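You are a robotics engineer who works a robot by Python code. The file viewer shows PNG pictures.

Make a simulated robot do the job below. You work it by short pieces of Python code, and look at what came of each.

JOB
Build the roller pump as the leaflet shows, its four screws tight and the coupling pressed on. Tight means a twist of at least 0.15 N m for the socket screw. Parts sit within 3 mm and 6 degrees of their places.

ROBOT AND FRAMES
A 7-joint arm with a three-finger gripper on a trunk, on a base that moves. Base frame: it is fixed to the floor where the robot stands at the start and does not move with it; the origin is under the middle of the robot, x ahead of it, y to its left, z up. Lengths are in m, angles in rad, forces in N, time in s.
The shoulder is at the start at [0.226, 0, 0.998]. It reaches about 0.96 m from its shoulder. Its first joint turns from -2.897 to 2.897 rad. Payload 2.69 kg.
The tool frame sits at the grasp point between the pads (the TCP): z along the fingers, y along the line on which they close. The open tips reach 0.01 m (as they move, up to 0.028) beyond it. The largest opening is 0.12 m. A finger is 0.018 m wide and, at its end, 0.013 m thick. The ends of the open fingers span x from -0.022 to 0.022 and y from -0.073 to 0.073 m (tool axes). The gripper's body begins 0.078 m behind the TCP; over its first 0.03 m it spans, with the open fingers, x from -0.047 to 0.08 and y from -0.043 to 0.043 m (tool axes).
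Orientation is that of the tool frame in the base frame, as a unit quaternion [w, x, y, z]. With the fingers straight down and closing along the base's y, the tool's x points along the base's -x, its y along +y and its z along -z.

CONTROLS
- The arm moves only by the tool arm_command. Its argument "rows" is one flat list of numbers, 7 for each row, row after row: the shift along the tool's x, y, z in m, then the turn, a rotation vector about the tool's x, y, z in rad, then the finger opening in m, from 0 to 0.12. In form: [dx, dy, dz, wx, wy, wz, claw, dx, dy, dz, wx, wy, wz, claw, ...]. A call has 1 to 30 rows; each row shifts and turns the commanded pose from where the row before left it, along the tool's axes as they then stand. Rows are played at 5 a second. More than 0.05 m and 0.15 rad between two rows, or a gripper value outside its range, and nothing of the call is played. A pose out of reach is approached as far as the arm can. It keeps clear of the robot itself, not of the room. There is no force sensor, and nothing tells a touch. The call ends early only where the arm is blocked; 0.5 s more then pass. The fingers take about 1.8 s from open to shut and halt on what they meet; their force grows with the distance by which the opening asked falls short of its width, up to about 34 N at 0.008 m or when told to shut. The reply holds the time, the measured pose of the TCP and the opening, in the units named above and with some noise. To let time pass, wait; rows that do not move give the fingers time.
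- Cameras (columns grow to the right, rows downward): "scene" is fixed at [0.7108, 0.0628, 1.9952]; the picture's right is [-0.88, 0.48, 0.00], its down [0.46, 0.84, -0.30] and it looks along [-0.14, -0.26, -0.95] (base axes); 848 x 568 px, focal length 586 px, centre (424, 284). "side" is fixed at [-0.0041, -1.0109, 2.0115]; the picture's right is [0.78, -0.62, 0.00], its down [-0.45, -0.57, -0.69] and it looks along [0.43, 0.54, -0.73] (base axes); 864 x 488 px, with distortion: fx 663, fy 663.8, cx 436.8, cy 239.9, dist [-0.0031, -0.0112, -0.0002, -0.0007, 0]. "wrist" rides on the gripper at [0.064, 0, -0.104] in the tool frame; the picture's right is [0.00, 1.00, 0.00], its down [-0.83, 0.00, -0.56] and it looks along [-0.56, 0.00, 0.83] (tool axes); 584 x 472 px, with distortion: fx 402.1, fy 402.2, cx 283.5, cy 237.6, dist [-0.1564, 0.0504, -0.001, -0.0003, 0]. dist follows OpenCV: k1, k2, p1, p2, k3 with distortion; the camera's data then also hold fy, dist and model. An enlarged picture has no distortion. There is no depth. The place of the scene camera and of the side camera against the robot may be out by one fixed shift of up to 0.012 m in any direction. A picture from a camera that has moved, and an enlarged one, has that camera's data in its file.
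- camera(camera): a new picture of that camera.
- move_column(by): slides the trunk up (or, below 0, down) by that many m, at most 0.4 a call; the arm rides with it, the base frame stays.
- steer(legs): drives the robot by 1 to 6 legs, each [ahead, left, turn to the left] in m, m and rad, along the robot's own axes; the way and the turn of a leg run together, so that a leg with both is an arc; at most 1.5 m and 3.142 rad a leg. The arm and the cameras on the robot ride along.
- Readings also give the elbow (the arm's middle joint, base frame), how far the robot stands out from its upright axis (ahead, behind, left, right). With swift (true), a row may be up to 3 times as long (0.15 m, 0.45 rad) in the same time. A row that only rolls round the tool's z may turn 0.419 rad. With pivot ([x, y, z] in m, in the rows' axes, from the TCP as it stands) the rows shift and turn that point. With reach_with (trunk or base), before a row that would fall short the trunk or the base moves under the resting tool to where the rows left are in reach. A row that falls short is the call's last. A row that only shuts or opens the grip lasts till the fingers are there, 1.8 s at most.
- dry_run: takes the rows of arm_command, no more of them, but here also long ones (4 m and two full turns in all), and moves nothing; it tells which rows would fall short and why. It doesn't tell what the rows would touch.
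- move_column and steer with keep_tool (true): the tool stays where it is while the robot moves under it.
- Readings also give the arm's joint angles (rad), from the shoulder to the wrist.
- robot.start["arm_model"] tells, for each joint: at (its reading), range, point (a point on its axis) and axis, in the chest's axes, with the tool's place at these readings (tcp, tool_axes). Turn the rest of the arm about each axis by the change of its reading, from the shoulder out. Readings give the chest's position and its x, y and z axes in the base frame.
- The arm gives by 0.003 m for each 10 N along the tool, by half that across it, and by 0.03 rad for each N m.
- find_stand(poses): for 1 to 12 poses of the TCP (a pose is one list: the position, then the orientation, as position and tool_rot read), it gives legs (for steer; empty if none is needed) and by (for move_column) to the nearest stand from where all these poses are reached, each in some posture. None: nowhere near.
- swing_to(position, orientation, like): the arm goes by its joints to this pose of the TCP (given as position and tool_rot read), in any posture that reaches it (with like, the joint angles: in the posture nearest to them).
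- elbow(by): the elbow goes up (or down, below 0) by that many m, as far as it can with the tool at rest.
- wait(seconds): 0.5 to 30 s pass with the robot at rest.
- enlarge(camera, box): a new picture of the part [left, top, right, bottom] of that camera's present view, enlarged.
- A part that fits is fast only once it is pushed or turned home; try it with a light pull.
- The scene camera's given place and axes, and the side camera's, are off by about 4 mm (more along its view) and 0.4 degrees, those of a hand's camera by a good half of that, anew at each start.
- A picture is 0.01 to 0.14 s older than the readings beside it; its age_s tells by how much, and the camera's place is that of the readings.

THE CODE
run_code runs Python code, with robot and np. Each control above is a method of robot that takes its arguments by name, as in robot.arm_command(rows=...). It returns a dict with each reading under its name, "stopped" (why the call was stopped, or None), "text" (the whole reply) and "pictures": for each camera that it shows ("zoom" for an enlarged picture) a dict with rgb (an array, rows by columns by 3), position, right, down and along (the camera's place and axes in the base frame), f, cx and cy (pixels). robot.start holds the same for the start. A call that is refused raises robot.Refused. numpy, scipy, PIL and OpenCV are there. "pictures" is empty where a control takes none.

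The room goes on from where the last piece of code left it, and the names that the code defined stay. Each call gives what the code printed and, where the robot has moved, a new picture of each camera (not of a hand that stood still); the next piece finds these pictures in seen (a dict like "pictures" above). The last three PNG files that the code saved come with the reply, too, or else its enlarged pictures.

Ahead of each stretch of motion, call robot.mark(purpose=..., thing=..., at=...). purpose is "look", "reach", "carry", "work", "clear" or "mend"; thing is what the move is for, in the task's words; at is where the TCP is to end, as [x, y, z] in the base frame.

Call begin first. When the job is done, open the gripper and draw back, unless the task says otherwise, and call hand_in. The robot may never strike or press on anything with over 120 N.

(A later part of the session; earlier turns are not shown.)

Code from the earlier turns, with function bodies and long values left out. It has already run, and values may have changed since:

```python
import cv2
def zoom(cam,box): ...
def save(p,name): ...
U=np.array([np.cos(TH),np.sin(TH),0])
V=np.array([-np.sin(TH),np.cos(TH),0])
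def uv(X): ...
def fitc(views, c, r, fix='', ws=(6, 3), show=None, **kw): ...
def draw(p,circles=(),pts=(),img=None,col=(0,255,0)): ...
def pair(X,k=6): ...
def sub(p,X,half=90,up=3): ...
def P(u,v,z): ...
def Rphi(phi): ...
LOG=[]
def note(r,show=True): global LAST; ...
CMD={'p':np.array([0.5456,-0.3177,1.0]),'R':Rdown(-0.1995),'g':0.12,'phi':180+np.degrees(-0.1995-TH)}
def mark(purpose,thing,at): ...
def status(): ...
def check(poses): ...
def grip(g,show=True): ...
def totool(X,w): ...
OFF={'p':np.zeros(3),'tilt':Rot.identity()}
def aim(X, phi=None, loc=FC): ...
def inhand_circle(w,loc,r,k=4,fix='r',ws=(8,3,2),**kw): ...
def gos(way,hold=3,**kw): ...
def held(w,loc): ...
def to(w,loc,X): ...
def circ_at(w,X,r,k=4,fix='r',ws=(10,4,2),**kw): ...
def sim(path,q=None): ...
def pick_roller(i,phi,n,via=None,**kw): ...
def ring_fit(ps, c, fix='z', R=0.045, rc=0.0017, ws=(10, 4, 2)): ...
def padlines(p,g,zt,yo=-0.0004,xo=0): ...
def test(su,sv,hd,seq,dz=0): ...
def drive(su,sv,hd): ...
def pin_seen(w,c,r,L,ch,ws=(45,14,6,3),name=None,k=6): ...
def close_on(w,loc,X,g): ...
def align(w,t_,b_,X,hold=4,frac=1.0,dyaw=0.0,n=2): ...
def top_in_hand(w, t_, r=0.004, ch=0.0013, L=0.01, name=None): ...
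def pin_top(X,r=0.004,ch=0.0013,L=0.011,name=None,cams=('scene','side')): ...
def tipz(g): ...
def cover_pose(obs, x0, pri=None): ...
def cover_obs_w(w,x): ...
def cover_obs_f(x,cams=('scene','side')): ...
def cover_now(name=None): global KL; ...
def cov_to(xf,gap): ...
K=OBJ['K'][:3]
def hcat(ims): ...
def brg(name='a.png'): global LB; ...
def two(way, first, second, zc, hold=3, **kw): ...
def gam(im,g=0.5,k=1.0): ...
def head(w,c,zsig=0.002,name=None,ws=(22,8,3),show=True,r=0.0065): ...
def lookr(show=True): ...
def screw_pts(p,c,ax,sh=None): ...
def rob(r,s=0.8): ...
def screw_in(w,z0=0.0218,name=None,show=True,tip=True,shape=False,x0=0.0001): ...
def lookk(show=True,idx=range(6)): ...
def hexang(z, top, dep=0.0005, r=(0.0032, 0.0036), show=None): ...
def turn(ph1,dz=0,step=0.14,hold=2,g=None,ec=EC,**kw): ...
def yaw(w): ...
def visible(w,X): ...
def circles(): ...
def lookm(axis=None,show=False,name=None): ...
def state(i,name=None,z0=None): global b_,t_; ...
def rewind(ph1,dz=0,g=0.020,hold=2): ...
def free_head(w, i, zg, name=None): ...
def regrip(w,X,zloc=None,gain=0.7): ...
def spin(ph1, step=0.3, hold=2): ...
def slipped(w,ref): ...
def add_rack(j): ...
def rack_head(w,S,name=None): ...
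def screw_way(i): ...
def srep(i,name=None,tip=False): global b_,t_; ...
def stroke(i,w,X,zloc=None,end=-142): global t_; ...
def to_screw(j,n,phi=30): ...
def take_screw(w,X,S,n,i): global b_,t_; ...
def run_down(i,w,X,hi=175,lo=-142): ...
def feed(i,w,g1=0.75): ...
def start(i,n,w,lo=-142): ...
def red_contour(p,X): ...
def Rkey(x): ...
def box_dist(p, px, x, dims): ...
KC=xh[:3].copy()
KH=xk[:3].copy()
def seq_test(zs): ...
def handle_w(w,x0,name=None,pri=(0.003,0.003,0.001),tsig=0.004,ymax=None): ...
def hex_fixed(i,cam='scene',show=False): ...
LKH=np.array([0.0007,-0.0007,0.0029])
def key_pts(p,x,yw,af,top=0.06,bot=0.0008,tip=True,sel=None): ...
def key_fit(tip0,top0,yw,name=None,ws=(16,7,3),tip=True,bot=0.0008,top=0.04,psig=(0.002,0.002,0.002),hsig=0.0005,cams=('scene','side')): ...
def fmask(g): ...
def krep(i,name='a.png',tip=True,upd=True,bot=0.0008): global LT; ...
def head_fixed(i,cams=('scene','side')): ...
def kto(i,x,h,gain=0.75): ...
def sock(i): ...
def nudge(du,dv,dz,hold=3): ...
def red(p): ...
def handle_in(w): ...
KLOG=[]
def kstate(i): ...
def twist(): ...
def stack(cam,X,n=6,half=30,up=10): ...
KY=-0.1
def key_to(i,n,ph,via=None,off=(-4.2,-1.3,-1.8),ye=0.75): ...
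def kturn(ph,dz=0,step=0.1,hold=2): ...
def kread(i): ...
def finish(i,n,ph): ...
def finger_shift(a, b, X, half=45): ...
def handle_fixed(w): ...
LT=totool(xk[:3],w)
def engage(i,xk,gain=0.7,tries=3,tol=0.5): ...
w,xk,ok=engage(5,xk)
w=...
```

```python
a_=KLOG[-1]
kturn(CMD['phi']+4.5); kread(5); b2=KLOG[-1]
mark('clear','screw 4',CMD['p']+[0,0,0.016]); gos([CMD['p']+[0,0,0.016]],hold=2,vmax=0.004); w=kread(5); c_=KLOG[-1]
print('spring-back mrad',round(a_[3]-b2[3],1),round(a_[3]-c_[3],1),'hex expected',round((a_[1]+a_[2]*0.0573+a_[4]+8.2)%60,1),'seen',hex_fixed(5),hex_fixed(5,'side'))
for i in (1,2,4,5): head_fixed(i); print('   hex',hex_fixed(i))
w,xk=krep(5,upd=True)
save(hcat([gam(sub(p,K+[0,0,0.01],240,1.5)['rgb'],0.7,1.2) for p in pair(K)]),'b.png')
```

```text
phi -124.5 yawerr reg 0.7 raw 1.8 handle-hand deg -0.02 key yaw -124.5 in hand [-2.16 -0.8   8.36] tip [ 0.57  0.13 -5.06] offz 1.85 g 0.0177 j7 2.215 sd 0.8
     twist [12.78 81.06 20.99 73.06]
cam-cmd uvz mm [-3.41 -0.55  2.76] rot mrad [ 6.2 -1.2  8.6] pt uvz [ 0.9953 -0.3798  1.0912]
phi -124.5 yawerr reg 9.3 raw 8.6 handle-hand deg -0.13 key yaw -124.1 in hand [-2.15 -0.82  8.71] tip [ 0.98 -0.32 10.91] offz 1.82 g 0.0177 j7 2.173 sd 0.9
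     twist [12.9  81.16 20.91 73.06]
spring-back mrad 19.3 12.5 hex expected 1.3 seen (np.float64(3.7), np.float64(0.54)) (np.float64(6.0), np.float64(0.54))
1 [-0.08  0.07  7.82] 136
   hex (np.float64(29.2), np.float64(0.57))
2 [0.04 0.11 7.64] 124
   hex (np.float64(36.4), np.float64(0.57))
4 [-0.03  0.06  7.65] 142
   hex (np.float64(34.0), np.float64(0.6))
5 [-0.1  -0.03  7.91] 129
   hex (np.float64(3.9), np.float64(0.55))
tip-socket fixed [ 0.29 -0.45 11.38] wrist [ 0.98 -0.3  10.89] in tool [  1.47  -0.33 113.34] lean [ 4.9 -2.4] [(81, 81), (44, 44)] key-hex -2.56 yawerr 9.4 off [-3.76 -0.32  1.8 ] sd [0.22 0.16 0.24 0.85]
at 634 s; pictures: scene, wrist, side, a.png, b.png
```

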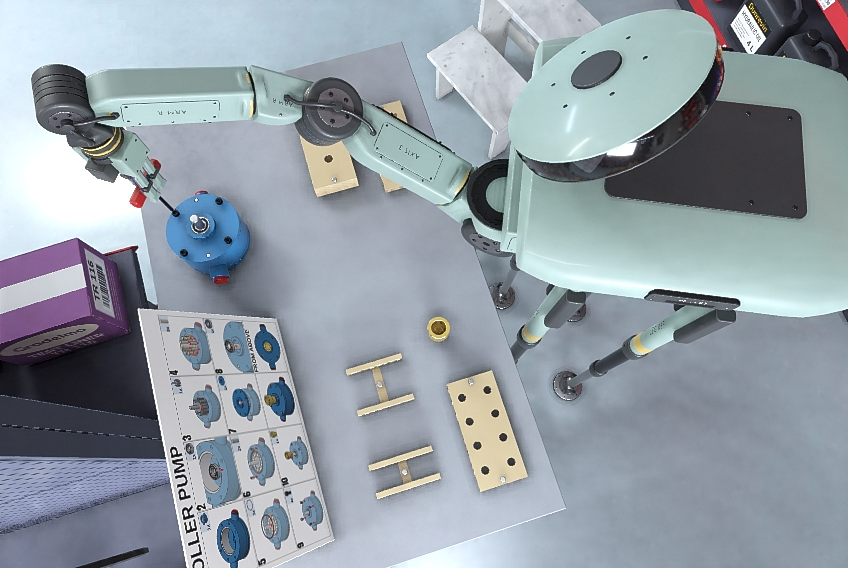

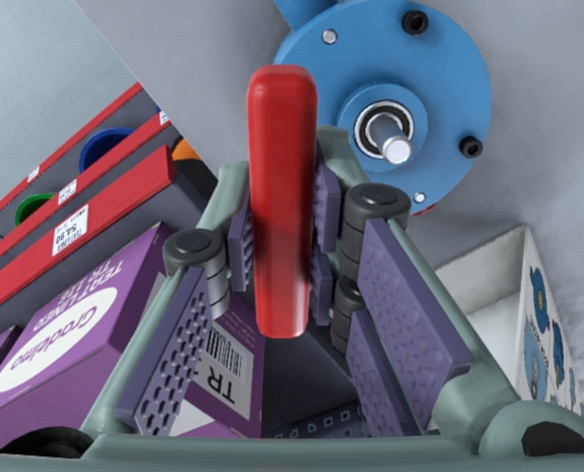

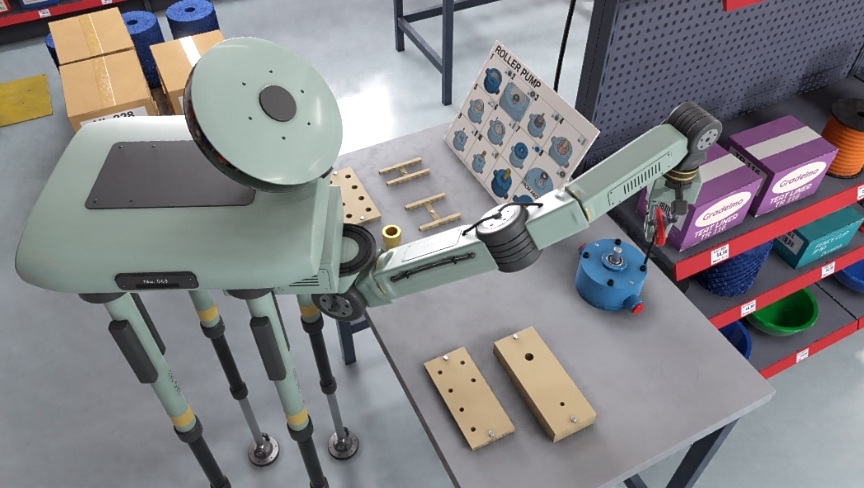

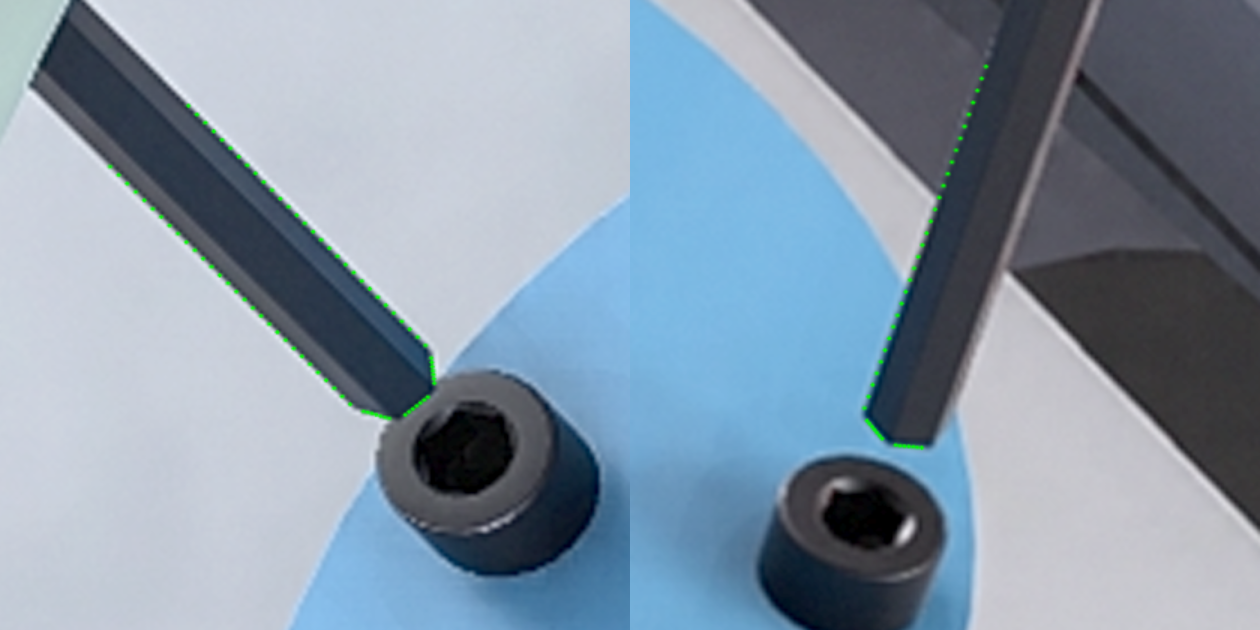

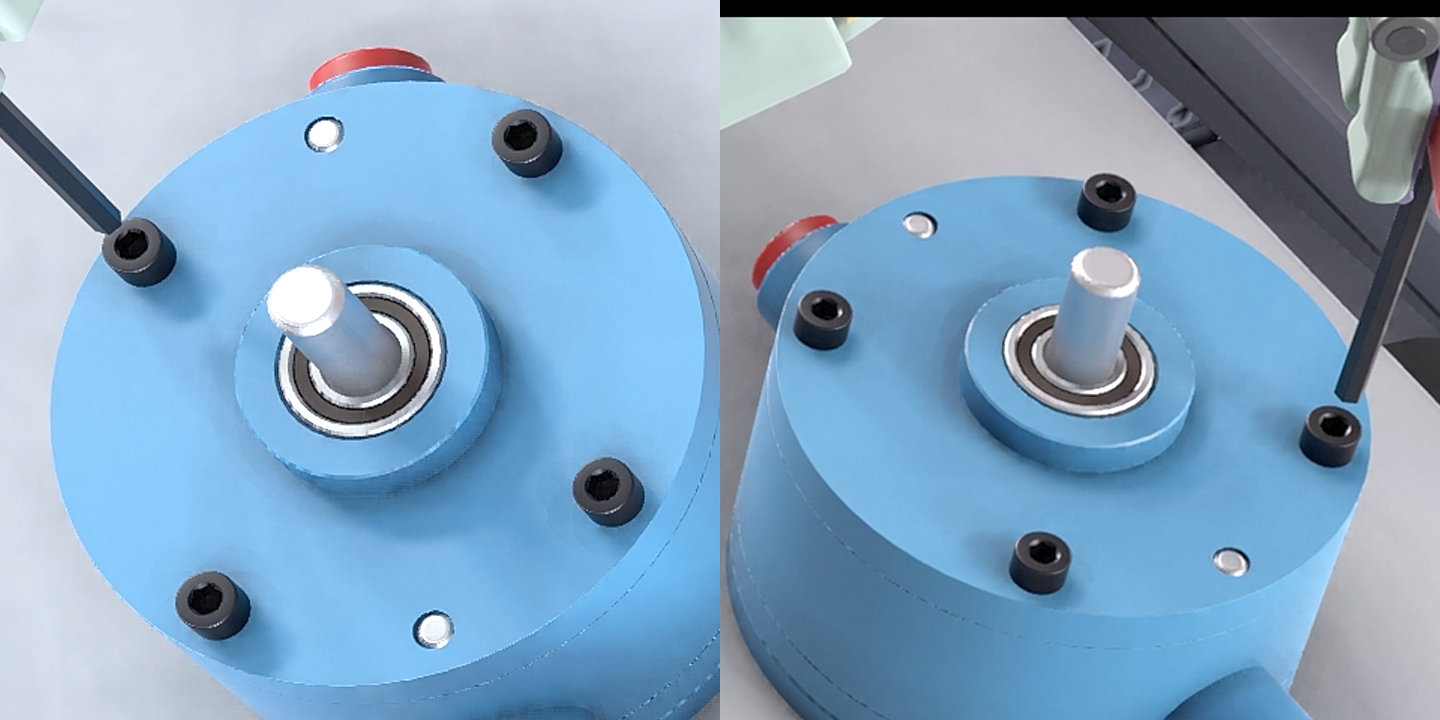

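```python
LT=np.array([0.001,-0.0005,0.1137])
OFF['p']=(-3.6*U-3.2*V+np.array([0,0,1.6]))/1000; pre=aim(KH+[0,0,0.006],-1.2,LT); p0=CMD['p'].copy()
mark('carry','hex key',aim(np.r_[KH[:2],0.879],-1.2,LT))
w=gos([p0+(pre-p0)*[0.3,0.3,0]+[0,0,0.004],pre+[0,0,0.035],pre],phi=-1.2,rnd=[0.04,0.028],vmax=0.036,pspan=(0,0.9),hold=4)
xk=key_fit(held(w,LT),held(w,LKH),yaw(w)+KY,'a.png',ws=(22,9,4,3)); d=xk[:3]-KH; print(np.round(1000*np.r_[uv(d),d[2]],2),key_fit.inl,np.round(1000*uv(np.array([xk[4],-xk[3],0])),1)); status()
```

```text
cam-cmd uvz mm [-4.82 -2.78  2.23] rot mrad [ 3.4 -0.4 12. ] pt uvz [ 0.6796 -0.5471  1.0353]
[-0.22  0.14  1.19] [(65, 74), (32, 44)] [-8.5  3.7]
t 639.6 uvz [ 0.6811 -0.5465  1.0354] err uvz mm [-3.3 -2.1  2.4] rot mrad [ 2.4 -3.8  7.2] g 0.0177 elbow [ 0.349 -0.491  1.137] q [1.428, 1.925, -1.169, 1.658, -1.155, 1.909, -0.047] trunk 0.037 None
at 640 s; pictures: scene, wrist, side, a.png
```

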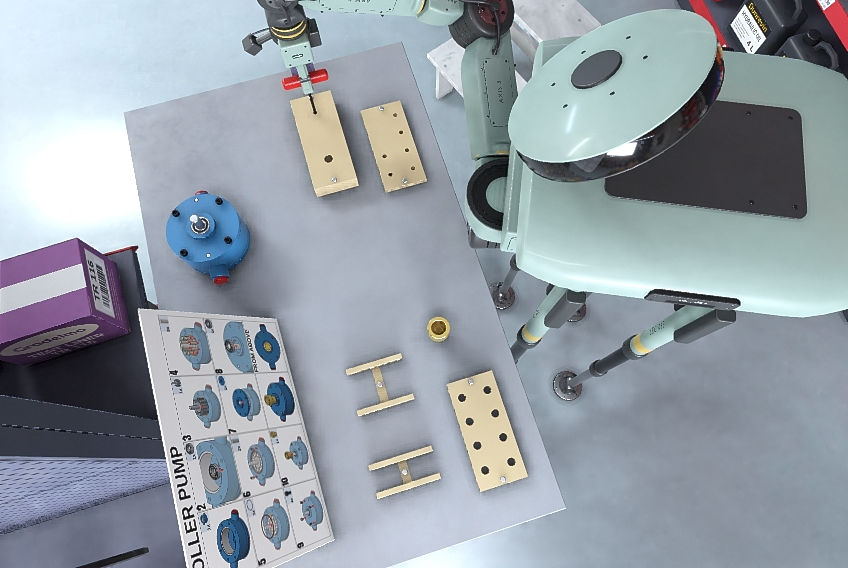

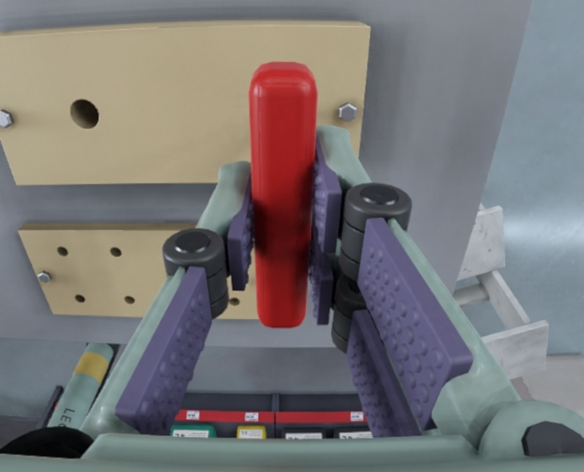

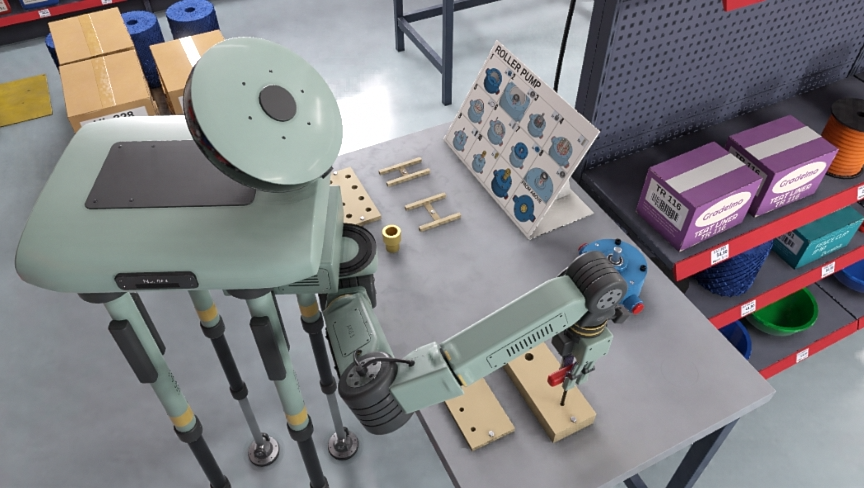

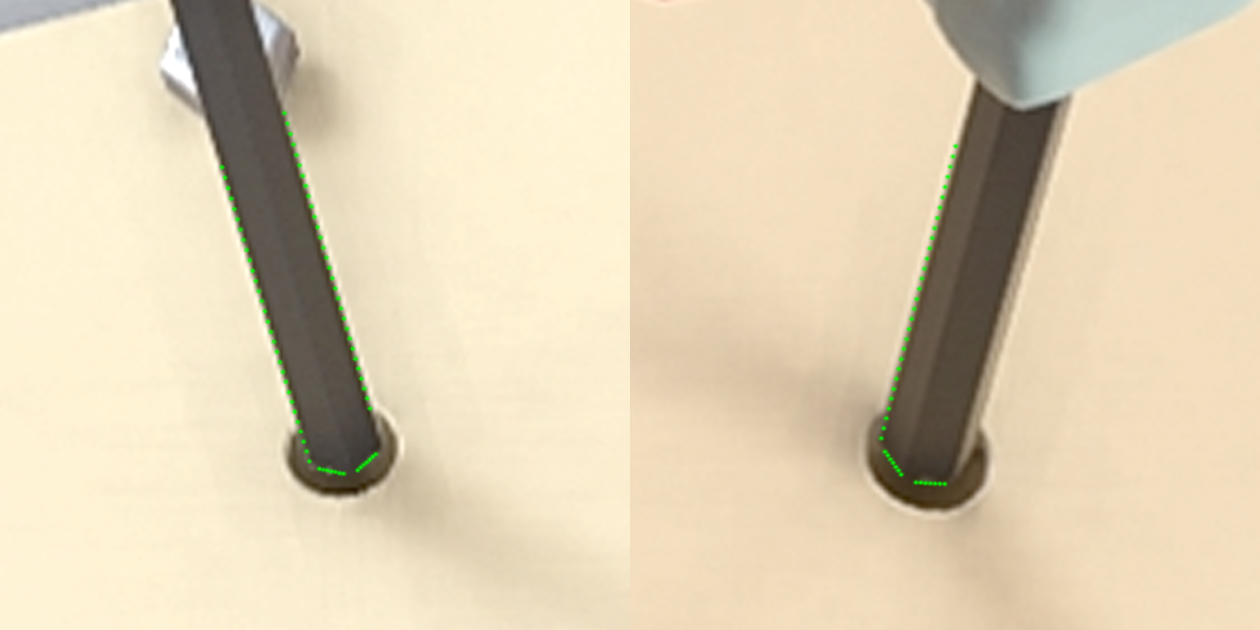

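```python
LKH=LKH+[0,0,0.005]; xh2=handle_fixed(w); print('handle',np.round(1000*np.r_[uv(xh2[:3]-KH),xh2[2]-xk[2]],2),'yaw',np.degrees(xh2[3]))
d=(KH-(0.8*xk[:3]+0.2*xh2[:3])); d[2]=0
t=CMD['p']+0.7*d
w=gos([t-[0,0,0.004],t-[0,0,xk[2]-0.8797]],hold=2,vmax=0.007,rnd=0.002)
xh3=handle_fixed(w); print('handle z',round(xh3[2],4),'was',round(KC[2],4),np.round(1000*uv(xh3[:3]-KC),2)); status()
CP=pair(P(0.578,-0.018,0.91),6); save(hcat([sub(p,P(0.578,-0.018,0.91),150,2.5)['rgb'] for p in CP]),'a.png')
```

```text
handle [ -0.87  -0.46 110.75] yaw -1.1650016816858988
cam-cmd uvz mm [-3.01 -2.47  2.21] rot mrad [ 4.5  0.2 10.9] pt uvz [ 0.6817 -0.5468  0.9988]
handle z 0.9907 was 0.9907 [-1.11 -0.28]
t 641.7 uvz [ 0.6825 -0.5471  1.0009] err uvz mm [-2.2 -2.8  4.3] rot mrad [ 2.4 -3.8  7.2] g 0.0177 elbow [ 0.34  -0.499  1.121] q [1.447, 1.874, -1.208, 1.73, -1.194, 1.859, -0.028] trunk 0.037 None
at 642 s; pictures: scene, wrist, side, a.png
```

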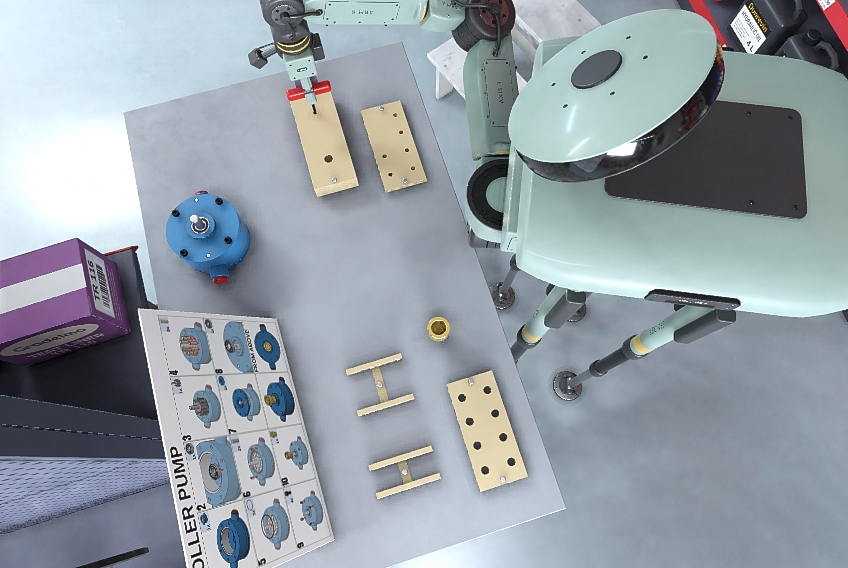

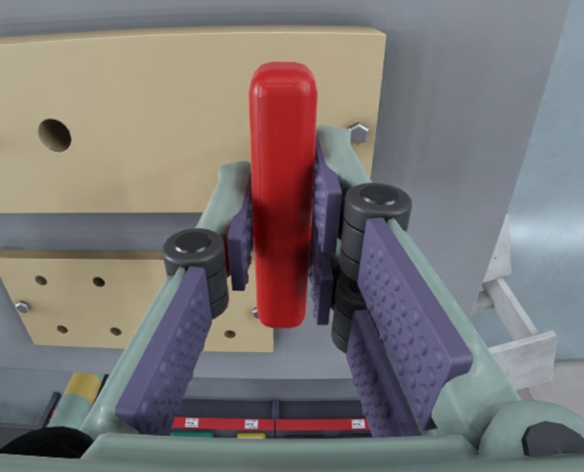

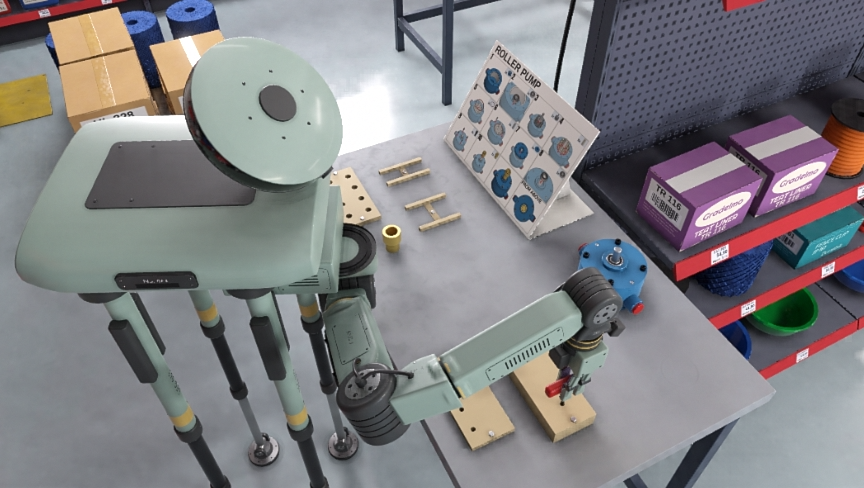

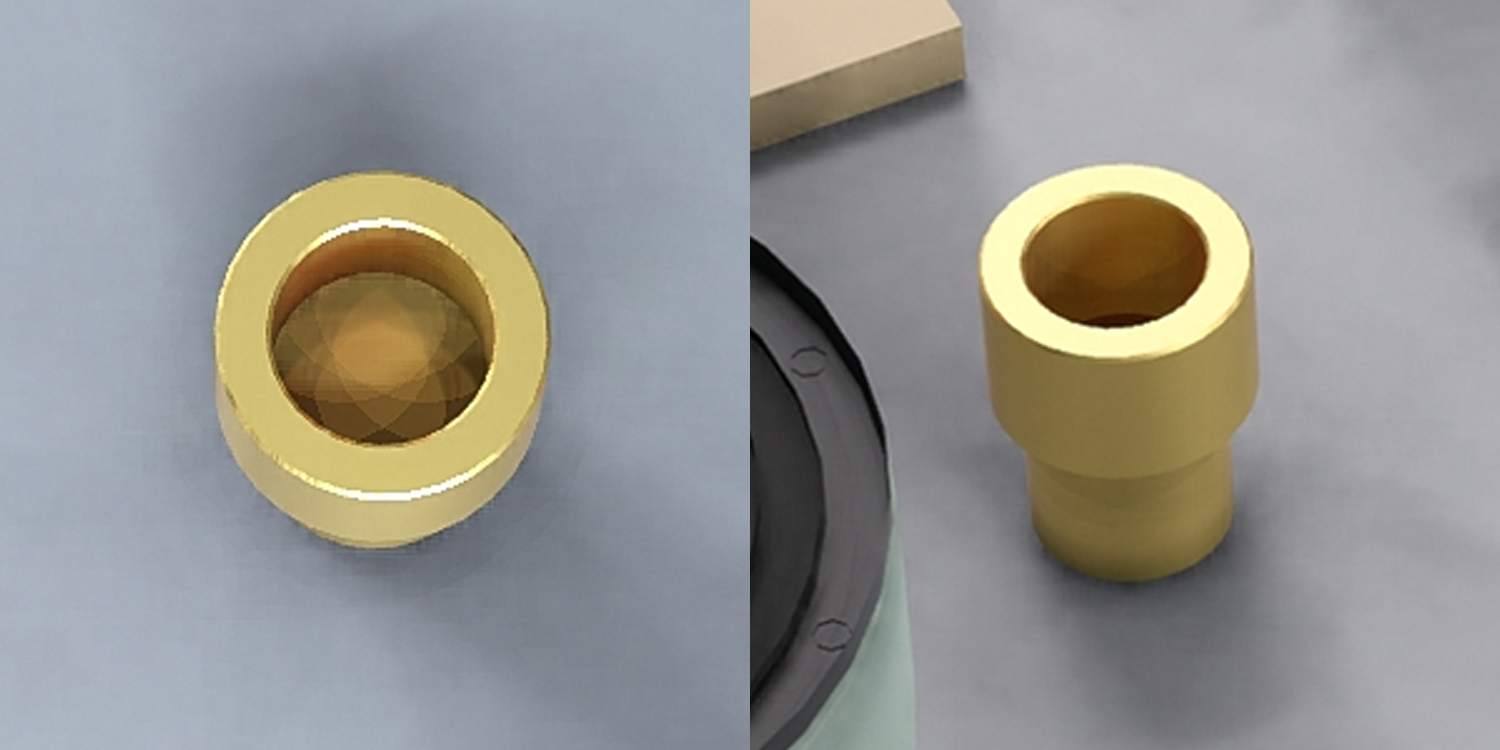

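```python
c0=P(0.578,-0.018,0.936)
ci=fitc(list(CP),c0,0.014,ws=(8,4,2),pol=1); print('inner',np.round(np.r_[uv(ci[:3]),ci[2:]],4),fitc.err)
co=fitc(list(CP),ci[:3],0.021,ws=(5,3,2)); print('outer',np.round(np.r_[uv(co[:3]),co[2:]],4),fitc.err)
p=sub(CP[1],P(0.578,-0.018,0.91),130,3); q=sub(CP[0],P(0.578,-0.018,0.92),130,3)
cs=[ci,co,[*co[:2],co[2]-0.024,0.021],[*co[:2],0.879,0.0155],[*co[:2],co[2]-0.022,0.0138]]
save(hcat([draw(q,cs),draw(p,cs)]),'a.png')
z=zoom('side',[484,160,524,200]); save(cv2.resize(z['rgb'],None,fx=1.5,fy=1.5),'b.png')
z=zoom('scene',[256,375,304,423]); save(np.rot90(cv2.resize(z['rgb'],None,fx=1.5,fy=1.5),-1).copy(),'c.png')
```

```text
inner [ 0.5779 -0.0175  0.9348  0.014 ] 0.12138798459019988
outer [ 0.5781 -0.0175  0.935   0.0207] 0.17146352186103372
at 642 s; pictures: a.png, b.png, c.png
```

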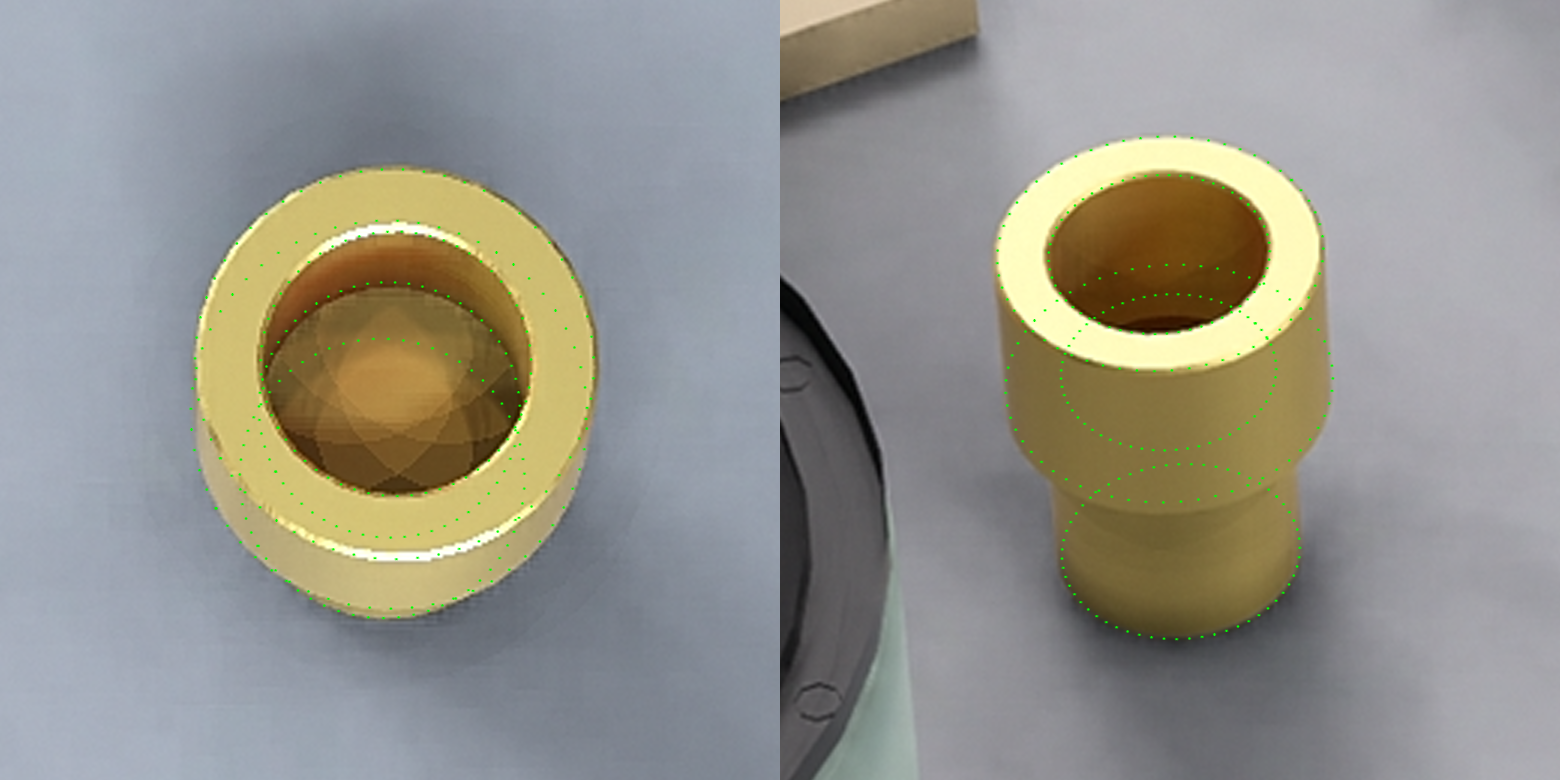

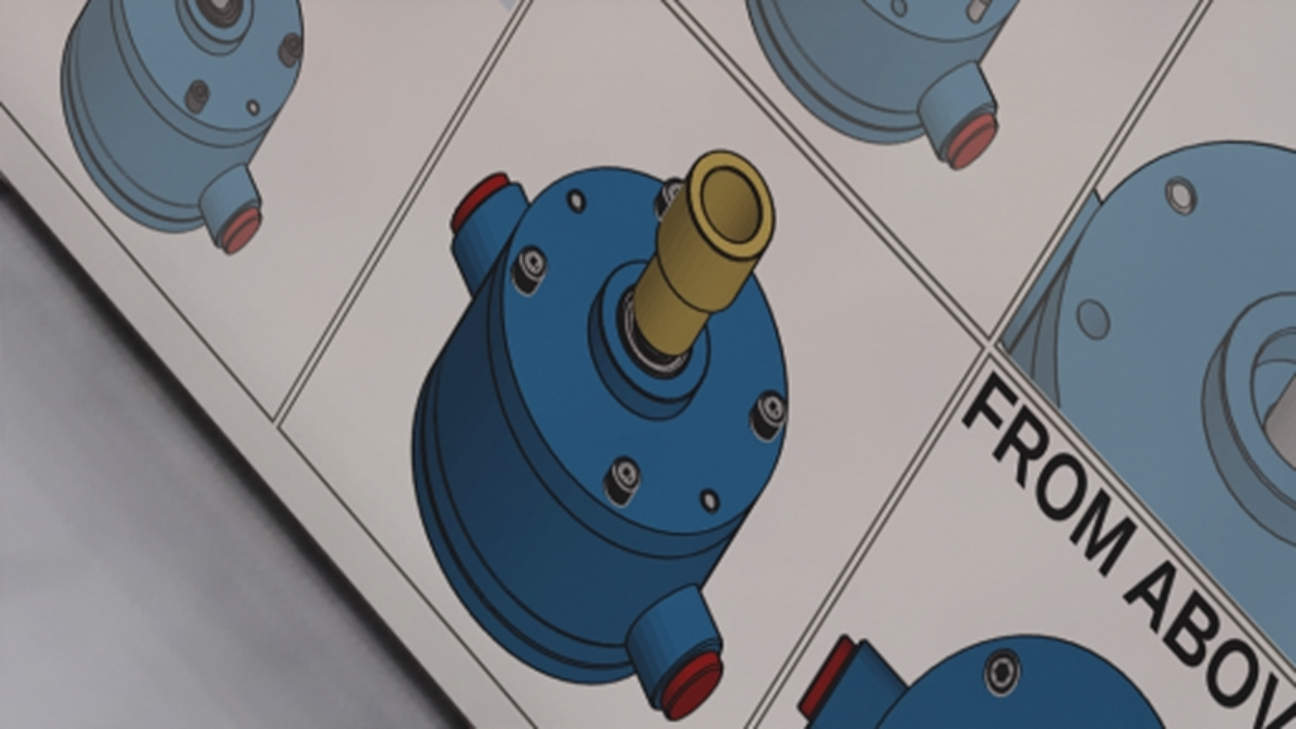

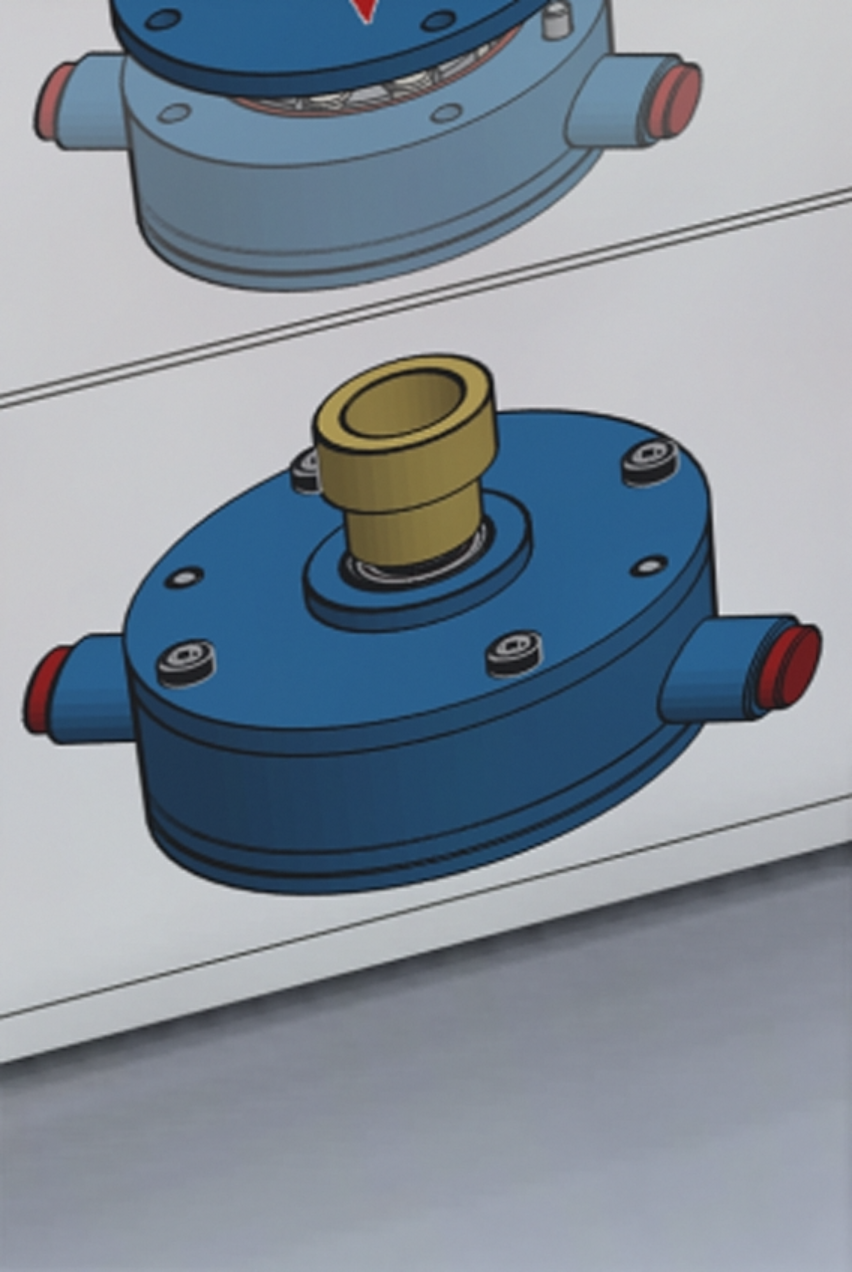

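```python
CC=np.r_[(ci[:2]+co[:2])/2,0.9352]
for ph in (0,45,90):
  for zt in (0.931,0.937,0.945):
    tgt=np.r_[CC[:2],zt-0.002]; ps=[(CMD['p']+[0,0,0.05],Rphi(0),0.03),(P(0.68,-0.25,1.04),Rphi(ph/2),0.06),(tgt+[0,0,0.06],Rphi(ph),0.06),(tgt,Rphi(ph),0.06),(tgt+[0,0,0.08],Rphi(ph),0.06),(np.r_[K[:2],1.07],Rphi(90),0.06),(np.r_[K[:2],1.0],Rphi(90),0.06)]
    print(ph,zt,check(ps)[:170])
```

```text
0 0.931 every row is in reach
0 0.937 every row is in reach
0 0.945 every row is in reach
45 0.931 every row is in reach
45 0.937 every row is in reach
45 0.945 every row is in reach
90 0.931 every row is in reach
90 0.937 every row is in reach
90 0.945 every row is in reach
at 642 s; pictures: scene, wrist, side
```

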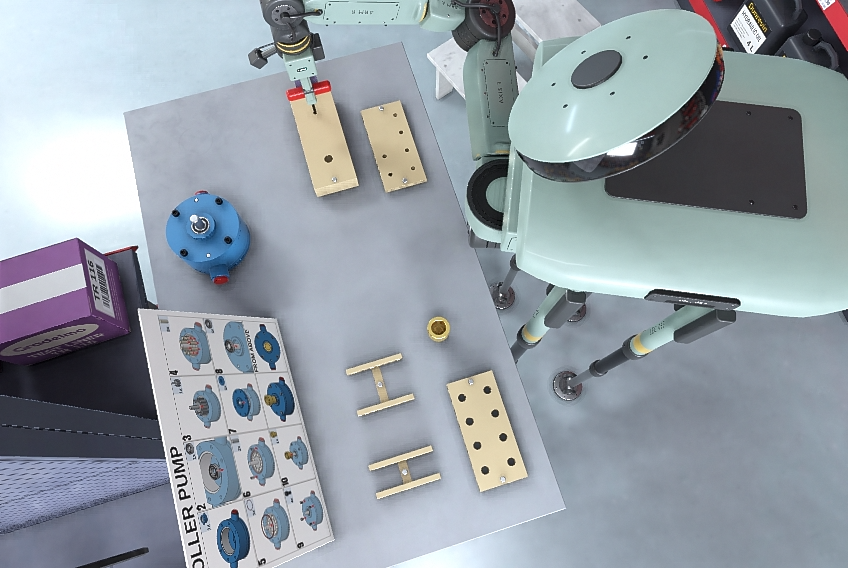

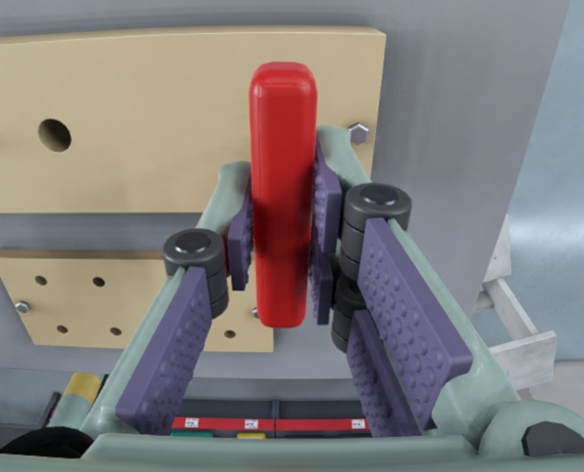

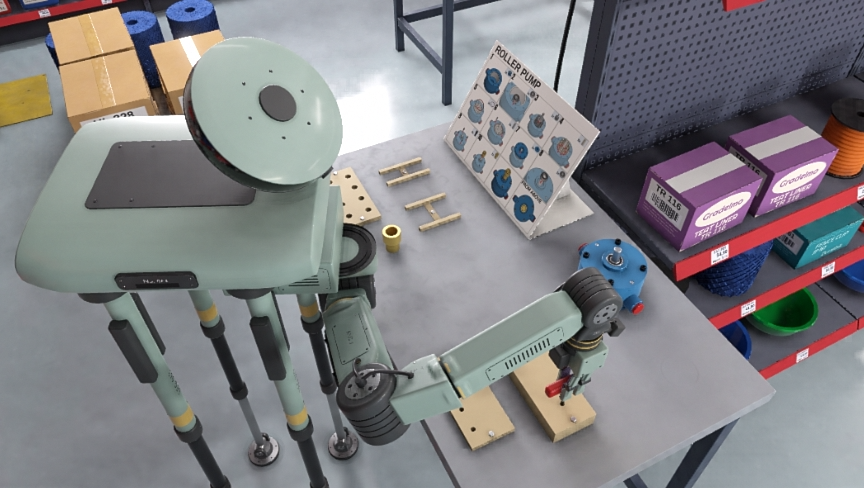

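```python
base=np.array(LAST['chest position']); Rc=np.array(LAST['chest axes']).T
path=[(P(0.682,-0.547,1.05),Rphi(0)),(P(0.68,-0.42,1.05),Rphi(15)),(P(0.67,-0.29,1.05),Rphi(30)),(P(0.64,-0.16,1.04),Rphi(45)),(P(0.6,-0.06,1.02),Rphi(55)),(P(0.578,-0.018,0.98),Rphi(60)),(P(0.578,-0.018,0.934),Rphi(60)),(P(0.578,-0.018,1.0),Rphi(60)),(P(0.7,-0.15,1.07),Rphi(70)),(P(0.83,-0.26,1.07),Rphi(80)),(P(0.952,-0.337,1.06),Rphi(90))]
q=sim(path)
print([ (round(float(uv(l['elbow'])[0]),2),round(float(uv(l['elbow'])[1]),2),round(l['elbow'][2],3)) for l in LOG if 'elbow' in l and l['elbow'][2]<1.09][:20])
```

```text
[ 1.42  1.94 -1.16  1.63 -1.15  1.93 -0.07] 0.0 elbow [ 0.353 -0.492  1.144] wrist [ 0.682 -0.547  1.285]
[ 1.42  1.96 -1.02  1.94 -0.98  1.9   0.03] 0.0 elbow [ 0.351 -0.488  1.152] wrist [ 0.68  -0.42   1.285]
[ 1.32  2.02 -0.88  2.16 -0.8   1.81  0.13] 0.0 elbow [ 0.383 -0.48   1.176] wrist [ 0.67  -0.29   1.285]
[ 1.14  2.15 -0.76  2.31 -0.62  1.65  0.24] 0.0 elbow [ 0.438 -0.455  1.217] wrist [ 0.64  -0.16   1.275]
[ 0.72  2.16 -0.76  2.38 -0.61  1.58  0.53] 0.0 elbow [ 0.552 -0.417  1.221] wrist [ 0.6   -0.06   1.255]
[ 0.49  2.16 -0.86  2.46 -0.68  1.48  0.67] 0.0 elbow [ 0.608 -0.379  1.22 ] wrist [ 0.578 -0.018  1.215]
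[ 0.47  2.16 -0.97  2.55 -0.77  1.37  0.69] 0.0 elbow [ 0.615 -0.375  1.217] wrist [ 0.578 -0.018  1.169]
[ 0.48  2.16 -0.82  2.41 -0.65  1.53  0.66] 0.0 elbow [ 0.607 -0.378  1.221] wrist [ 0.578 -0.018  1.235]
[ 0.67  1.91 -0.81  2.1  -0.84  1.98  0.07] 0.0 elbow [ 0.586 -0.452  1.141] wrist [ 0.7   -0.15   1.305]
[ 0.72  1.92 -1.04  1.72 -1.11  2.01 -0.63] 0.0 elbow [ 0.577 -0.458  1.139] wrist [ 0.83  -0.26   1.305]
[ 0.51  1.94 -1.24  1.19 -1.33  2.   -1.22] 0.0 elbow [ 0.636 -0.416  1.139] wrist [ 0.952 -0.337  1.295]
[(0.54, -0.68, 1.08), (0.54, -0.68, 1.08), (0.54, -0.68, 1.08)]
at 642 s; pictures: none, as the robot has not moved
```

```python
HOLD=None
mark('clear','hex key',CMD['p']+[0,0,0.05])
grip(0.032,False)
LC=np.array([0.0004,0.0,-0.002]); OFF['p']=(-3*U-1*V+np.array([0,0,1.8]))/1000; pre=aim(CC+[0,0,0.037],60,LC); p0=CMD['p'].copy(); up=np.r_[p0[:2],1.056]
w=two([up,P(0.665,-0.2,1.045),pre+[0,0,0.04],pre],None,('reach','coupling',aim(CC,60,LC)),1.04,phi=60,g=0.056,gspan=(0.2,0.8),pspan=(0.12,0.9),rnd=[0.013,0.1,0.03],hold=4)
z,x=circ_at(w,CC,0.0140,k=3,fix='r',ws=(16,6,3),pol=1); print('in tool',np.round(1000*totool(x[:3],w),2),np.round(1000*np.r_[uv(x[:3]-CC),x[2]-CC[2]],2),fitc.err); save(draw(z,[x]),'a.png'); status()
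save(hcat([sub(p,KC-[0,0,0.03],200,1.5)['rgb'] for p in pair(KC-[0,0,0.03])]),'b.png')
```

```text
cam-cmd uvz mm [-6.05 -3.86  2.72] rot mrad [ 1.2 -0.3 11.5] pt uvz [ 0.5748 -0.0207  0.9711]
in tool [ 4.62  0.48 35.43] [-0.56  0.63  0.5 ] 0.025099572416812516
t 647.7 uvz [ 0.5761 -0.0209  0.9717] err uvz mm [-4.7 -4.   3.3] rot mrad [ 2.3 -3.2  7.4] g 0.0558 elbow [ 0.667 -0.366  1.163] q [0.316, 1.972, -0.867, 2.489, -0.782, 1.621, 0.85] trunk 0.037 None
at 648 s; pictures: scene, wrist, side, a.png, b.png
```

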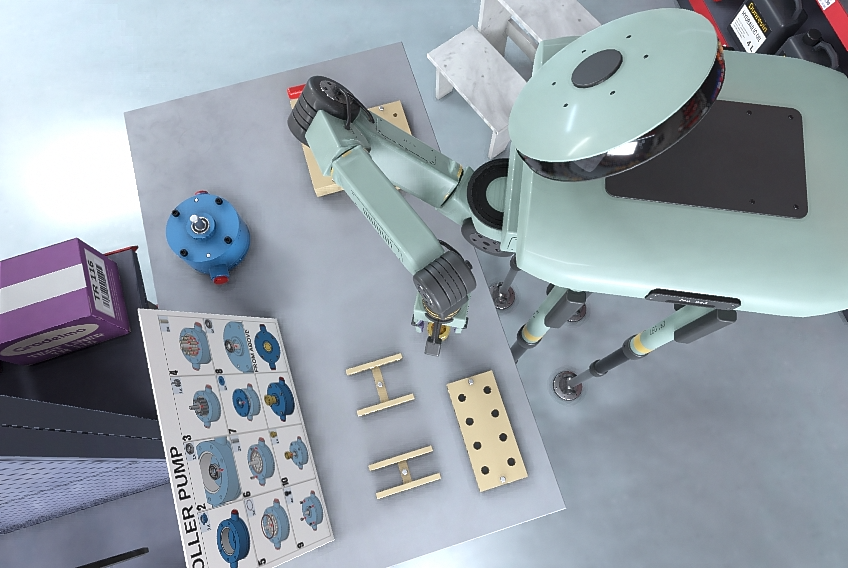

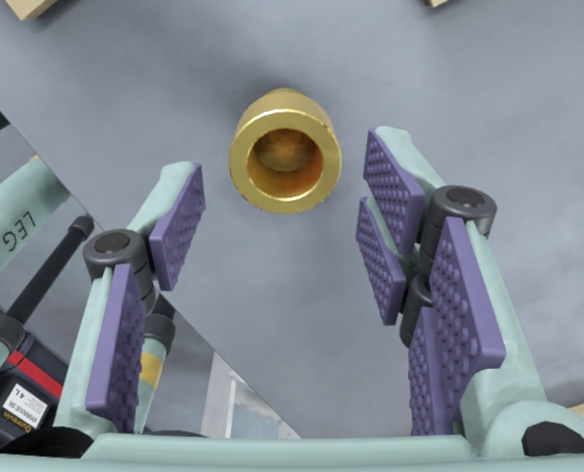

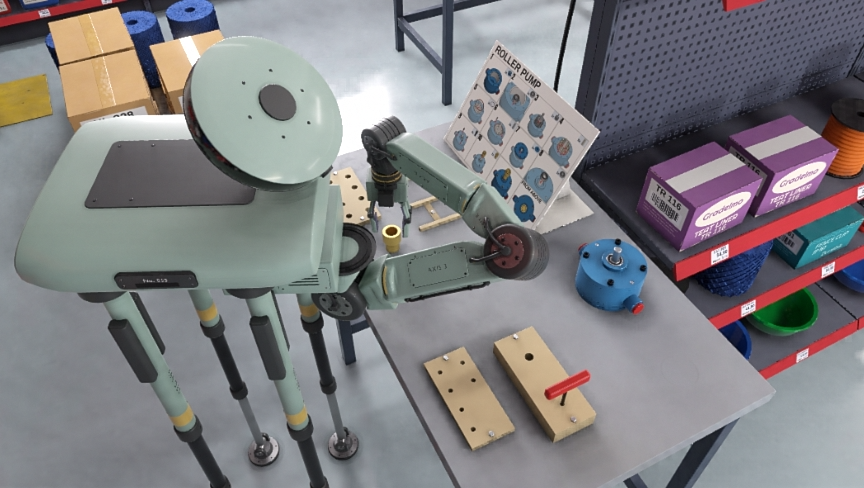

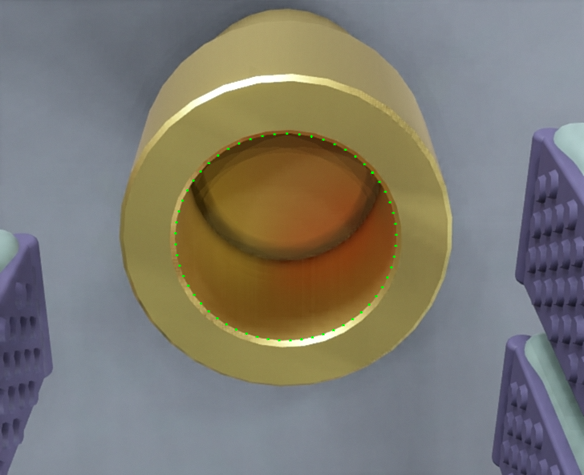

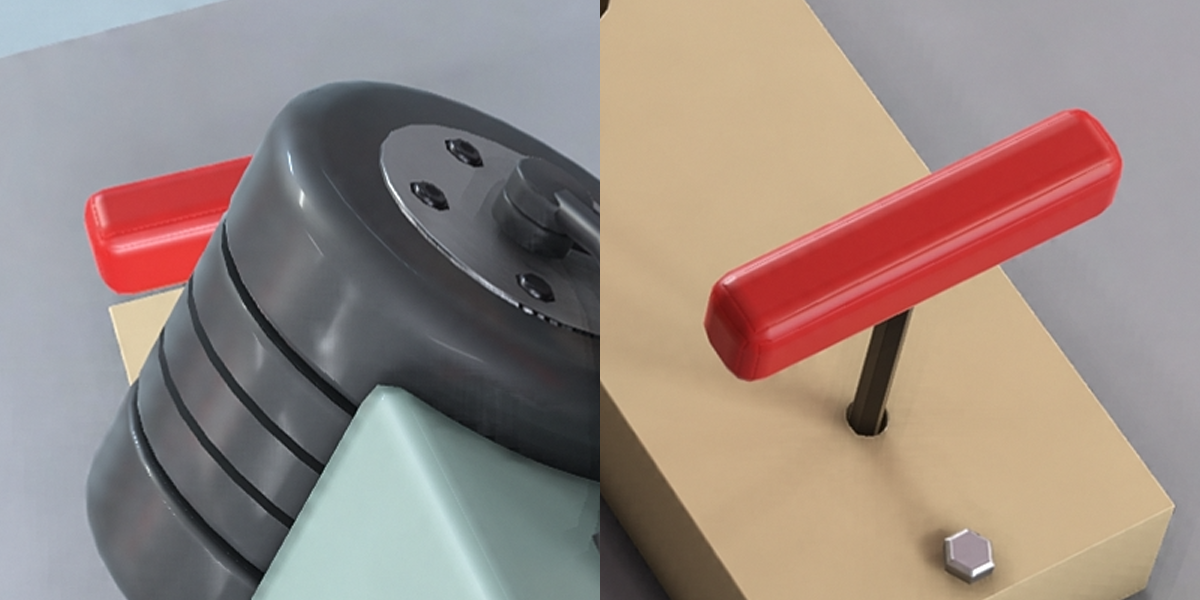

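```python
LC=np.array([0.0004,-0.0002,0.0005]); t=to(w,LC,x[:3])
w=gos([np.r_[t[:2],CMD['p'][2]-0.008],t],hold=3,g=0.052,vmax=0.012,rnd=0.004)
z,x,l=inhand_circle(w,LC,0.0140,k=2.5,ws=(16,6,3),pol=1); print('in tool',np.round(1000*l,2),fitc.err); save(draw(z,[x]),'a.png'); status()
```

```text
cam-cmd uvz mm [-6.81 -2.95  3.45] rot mrad [-0.3  0.5 12.1] pt uvz [ 0.5767 -0.0164  0.9369]
in tool [-0.26  0.34  1.48] 0.023144914791093686
t 649.4 uvz [ 0.5774 -0.017   0.9372] err uvz mm [-6.1 -3.6  3.7] rot mrad [ 1.2 -1.6  9.3] g 0.052 elbow [ 0.681 -0.365  1.145] q [0.283, 1.934, -0.958, 2.539, -0.873, 1.581, 0.883] trunk 0.037 None
at 649 s; pictures: scene, wrist, side, a.png
```

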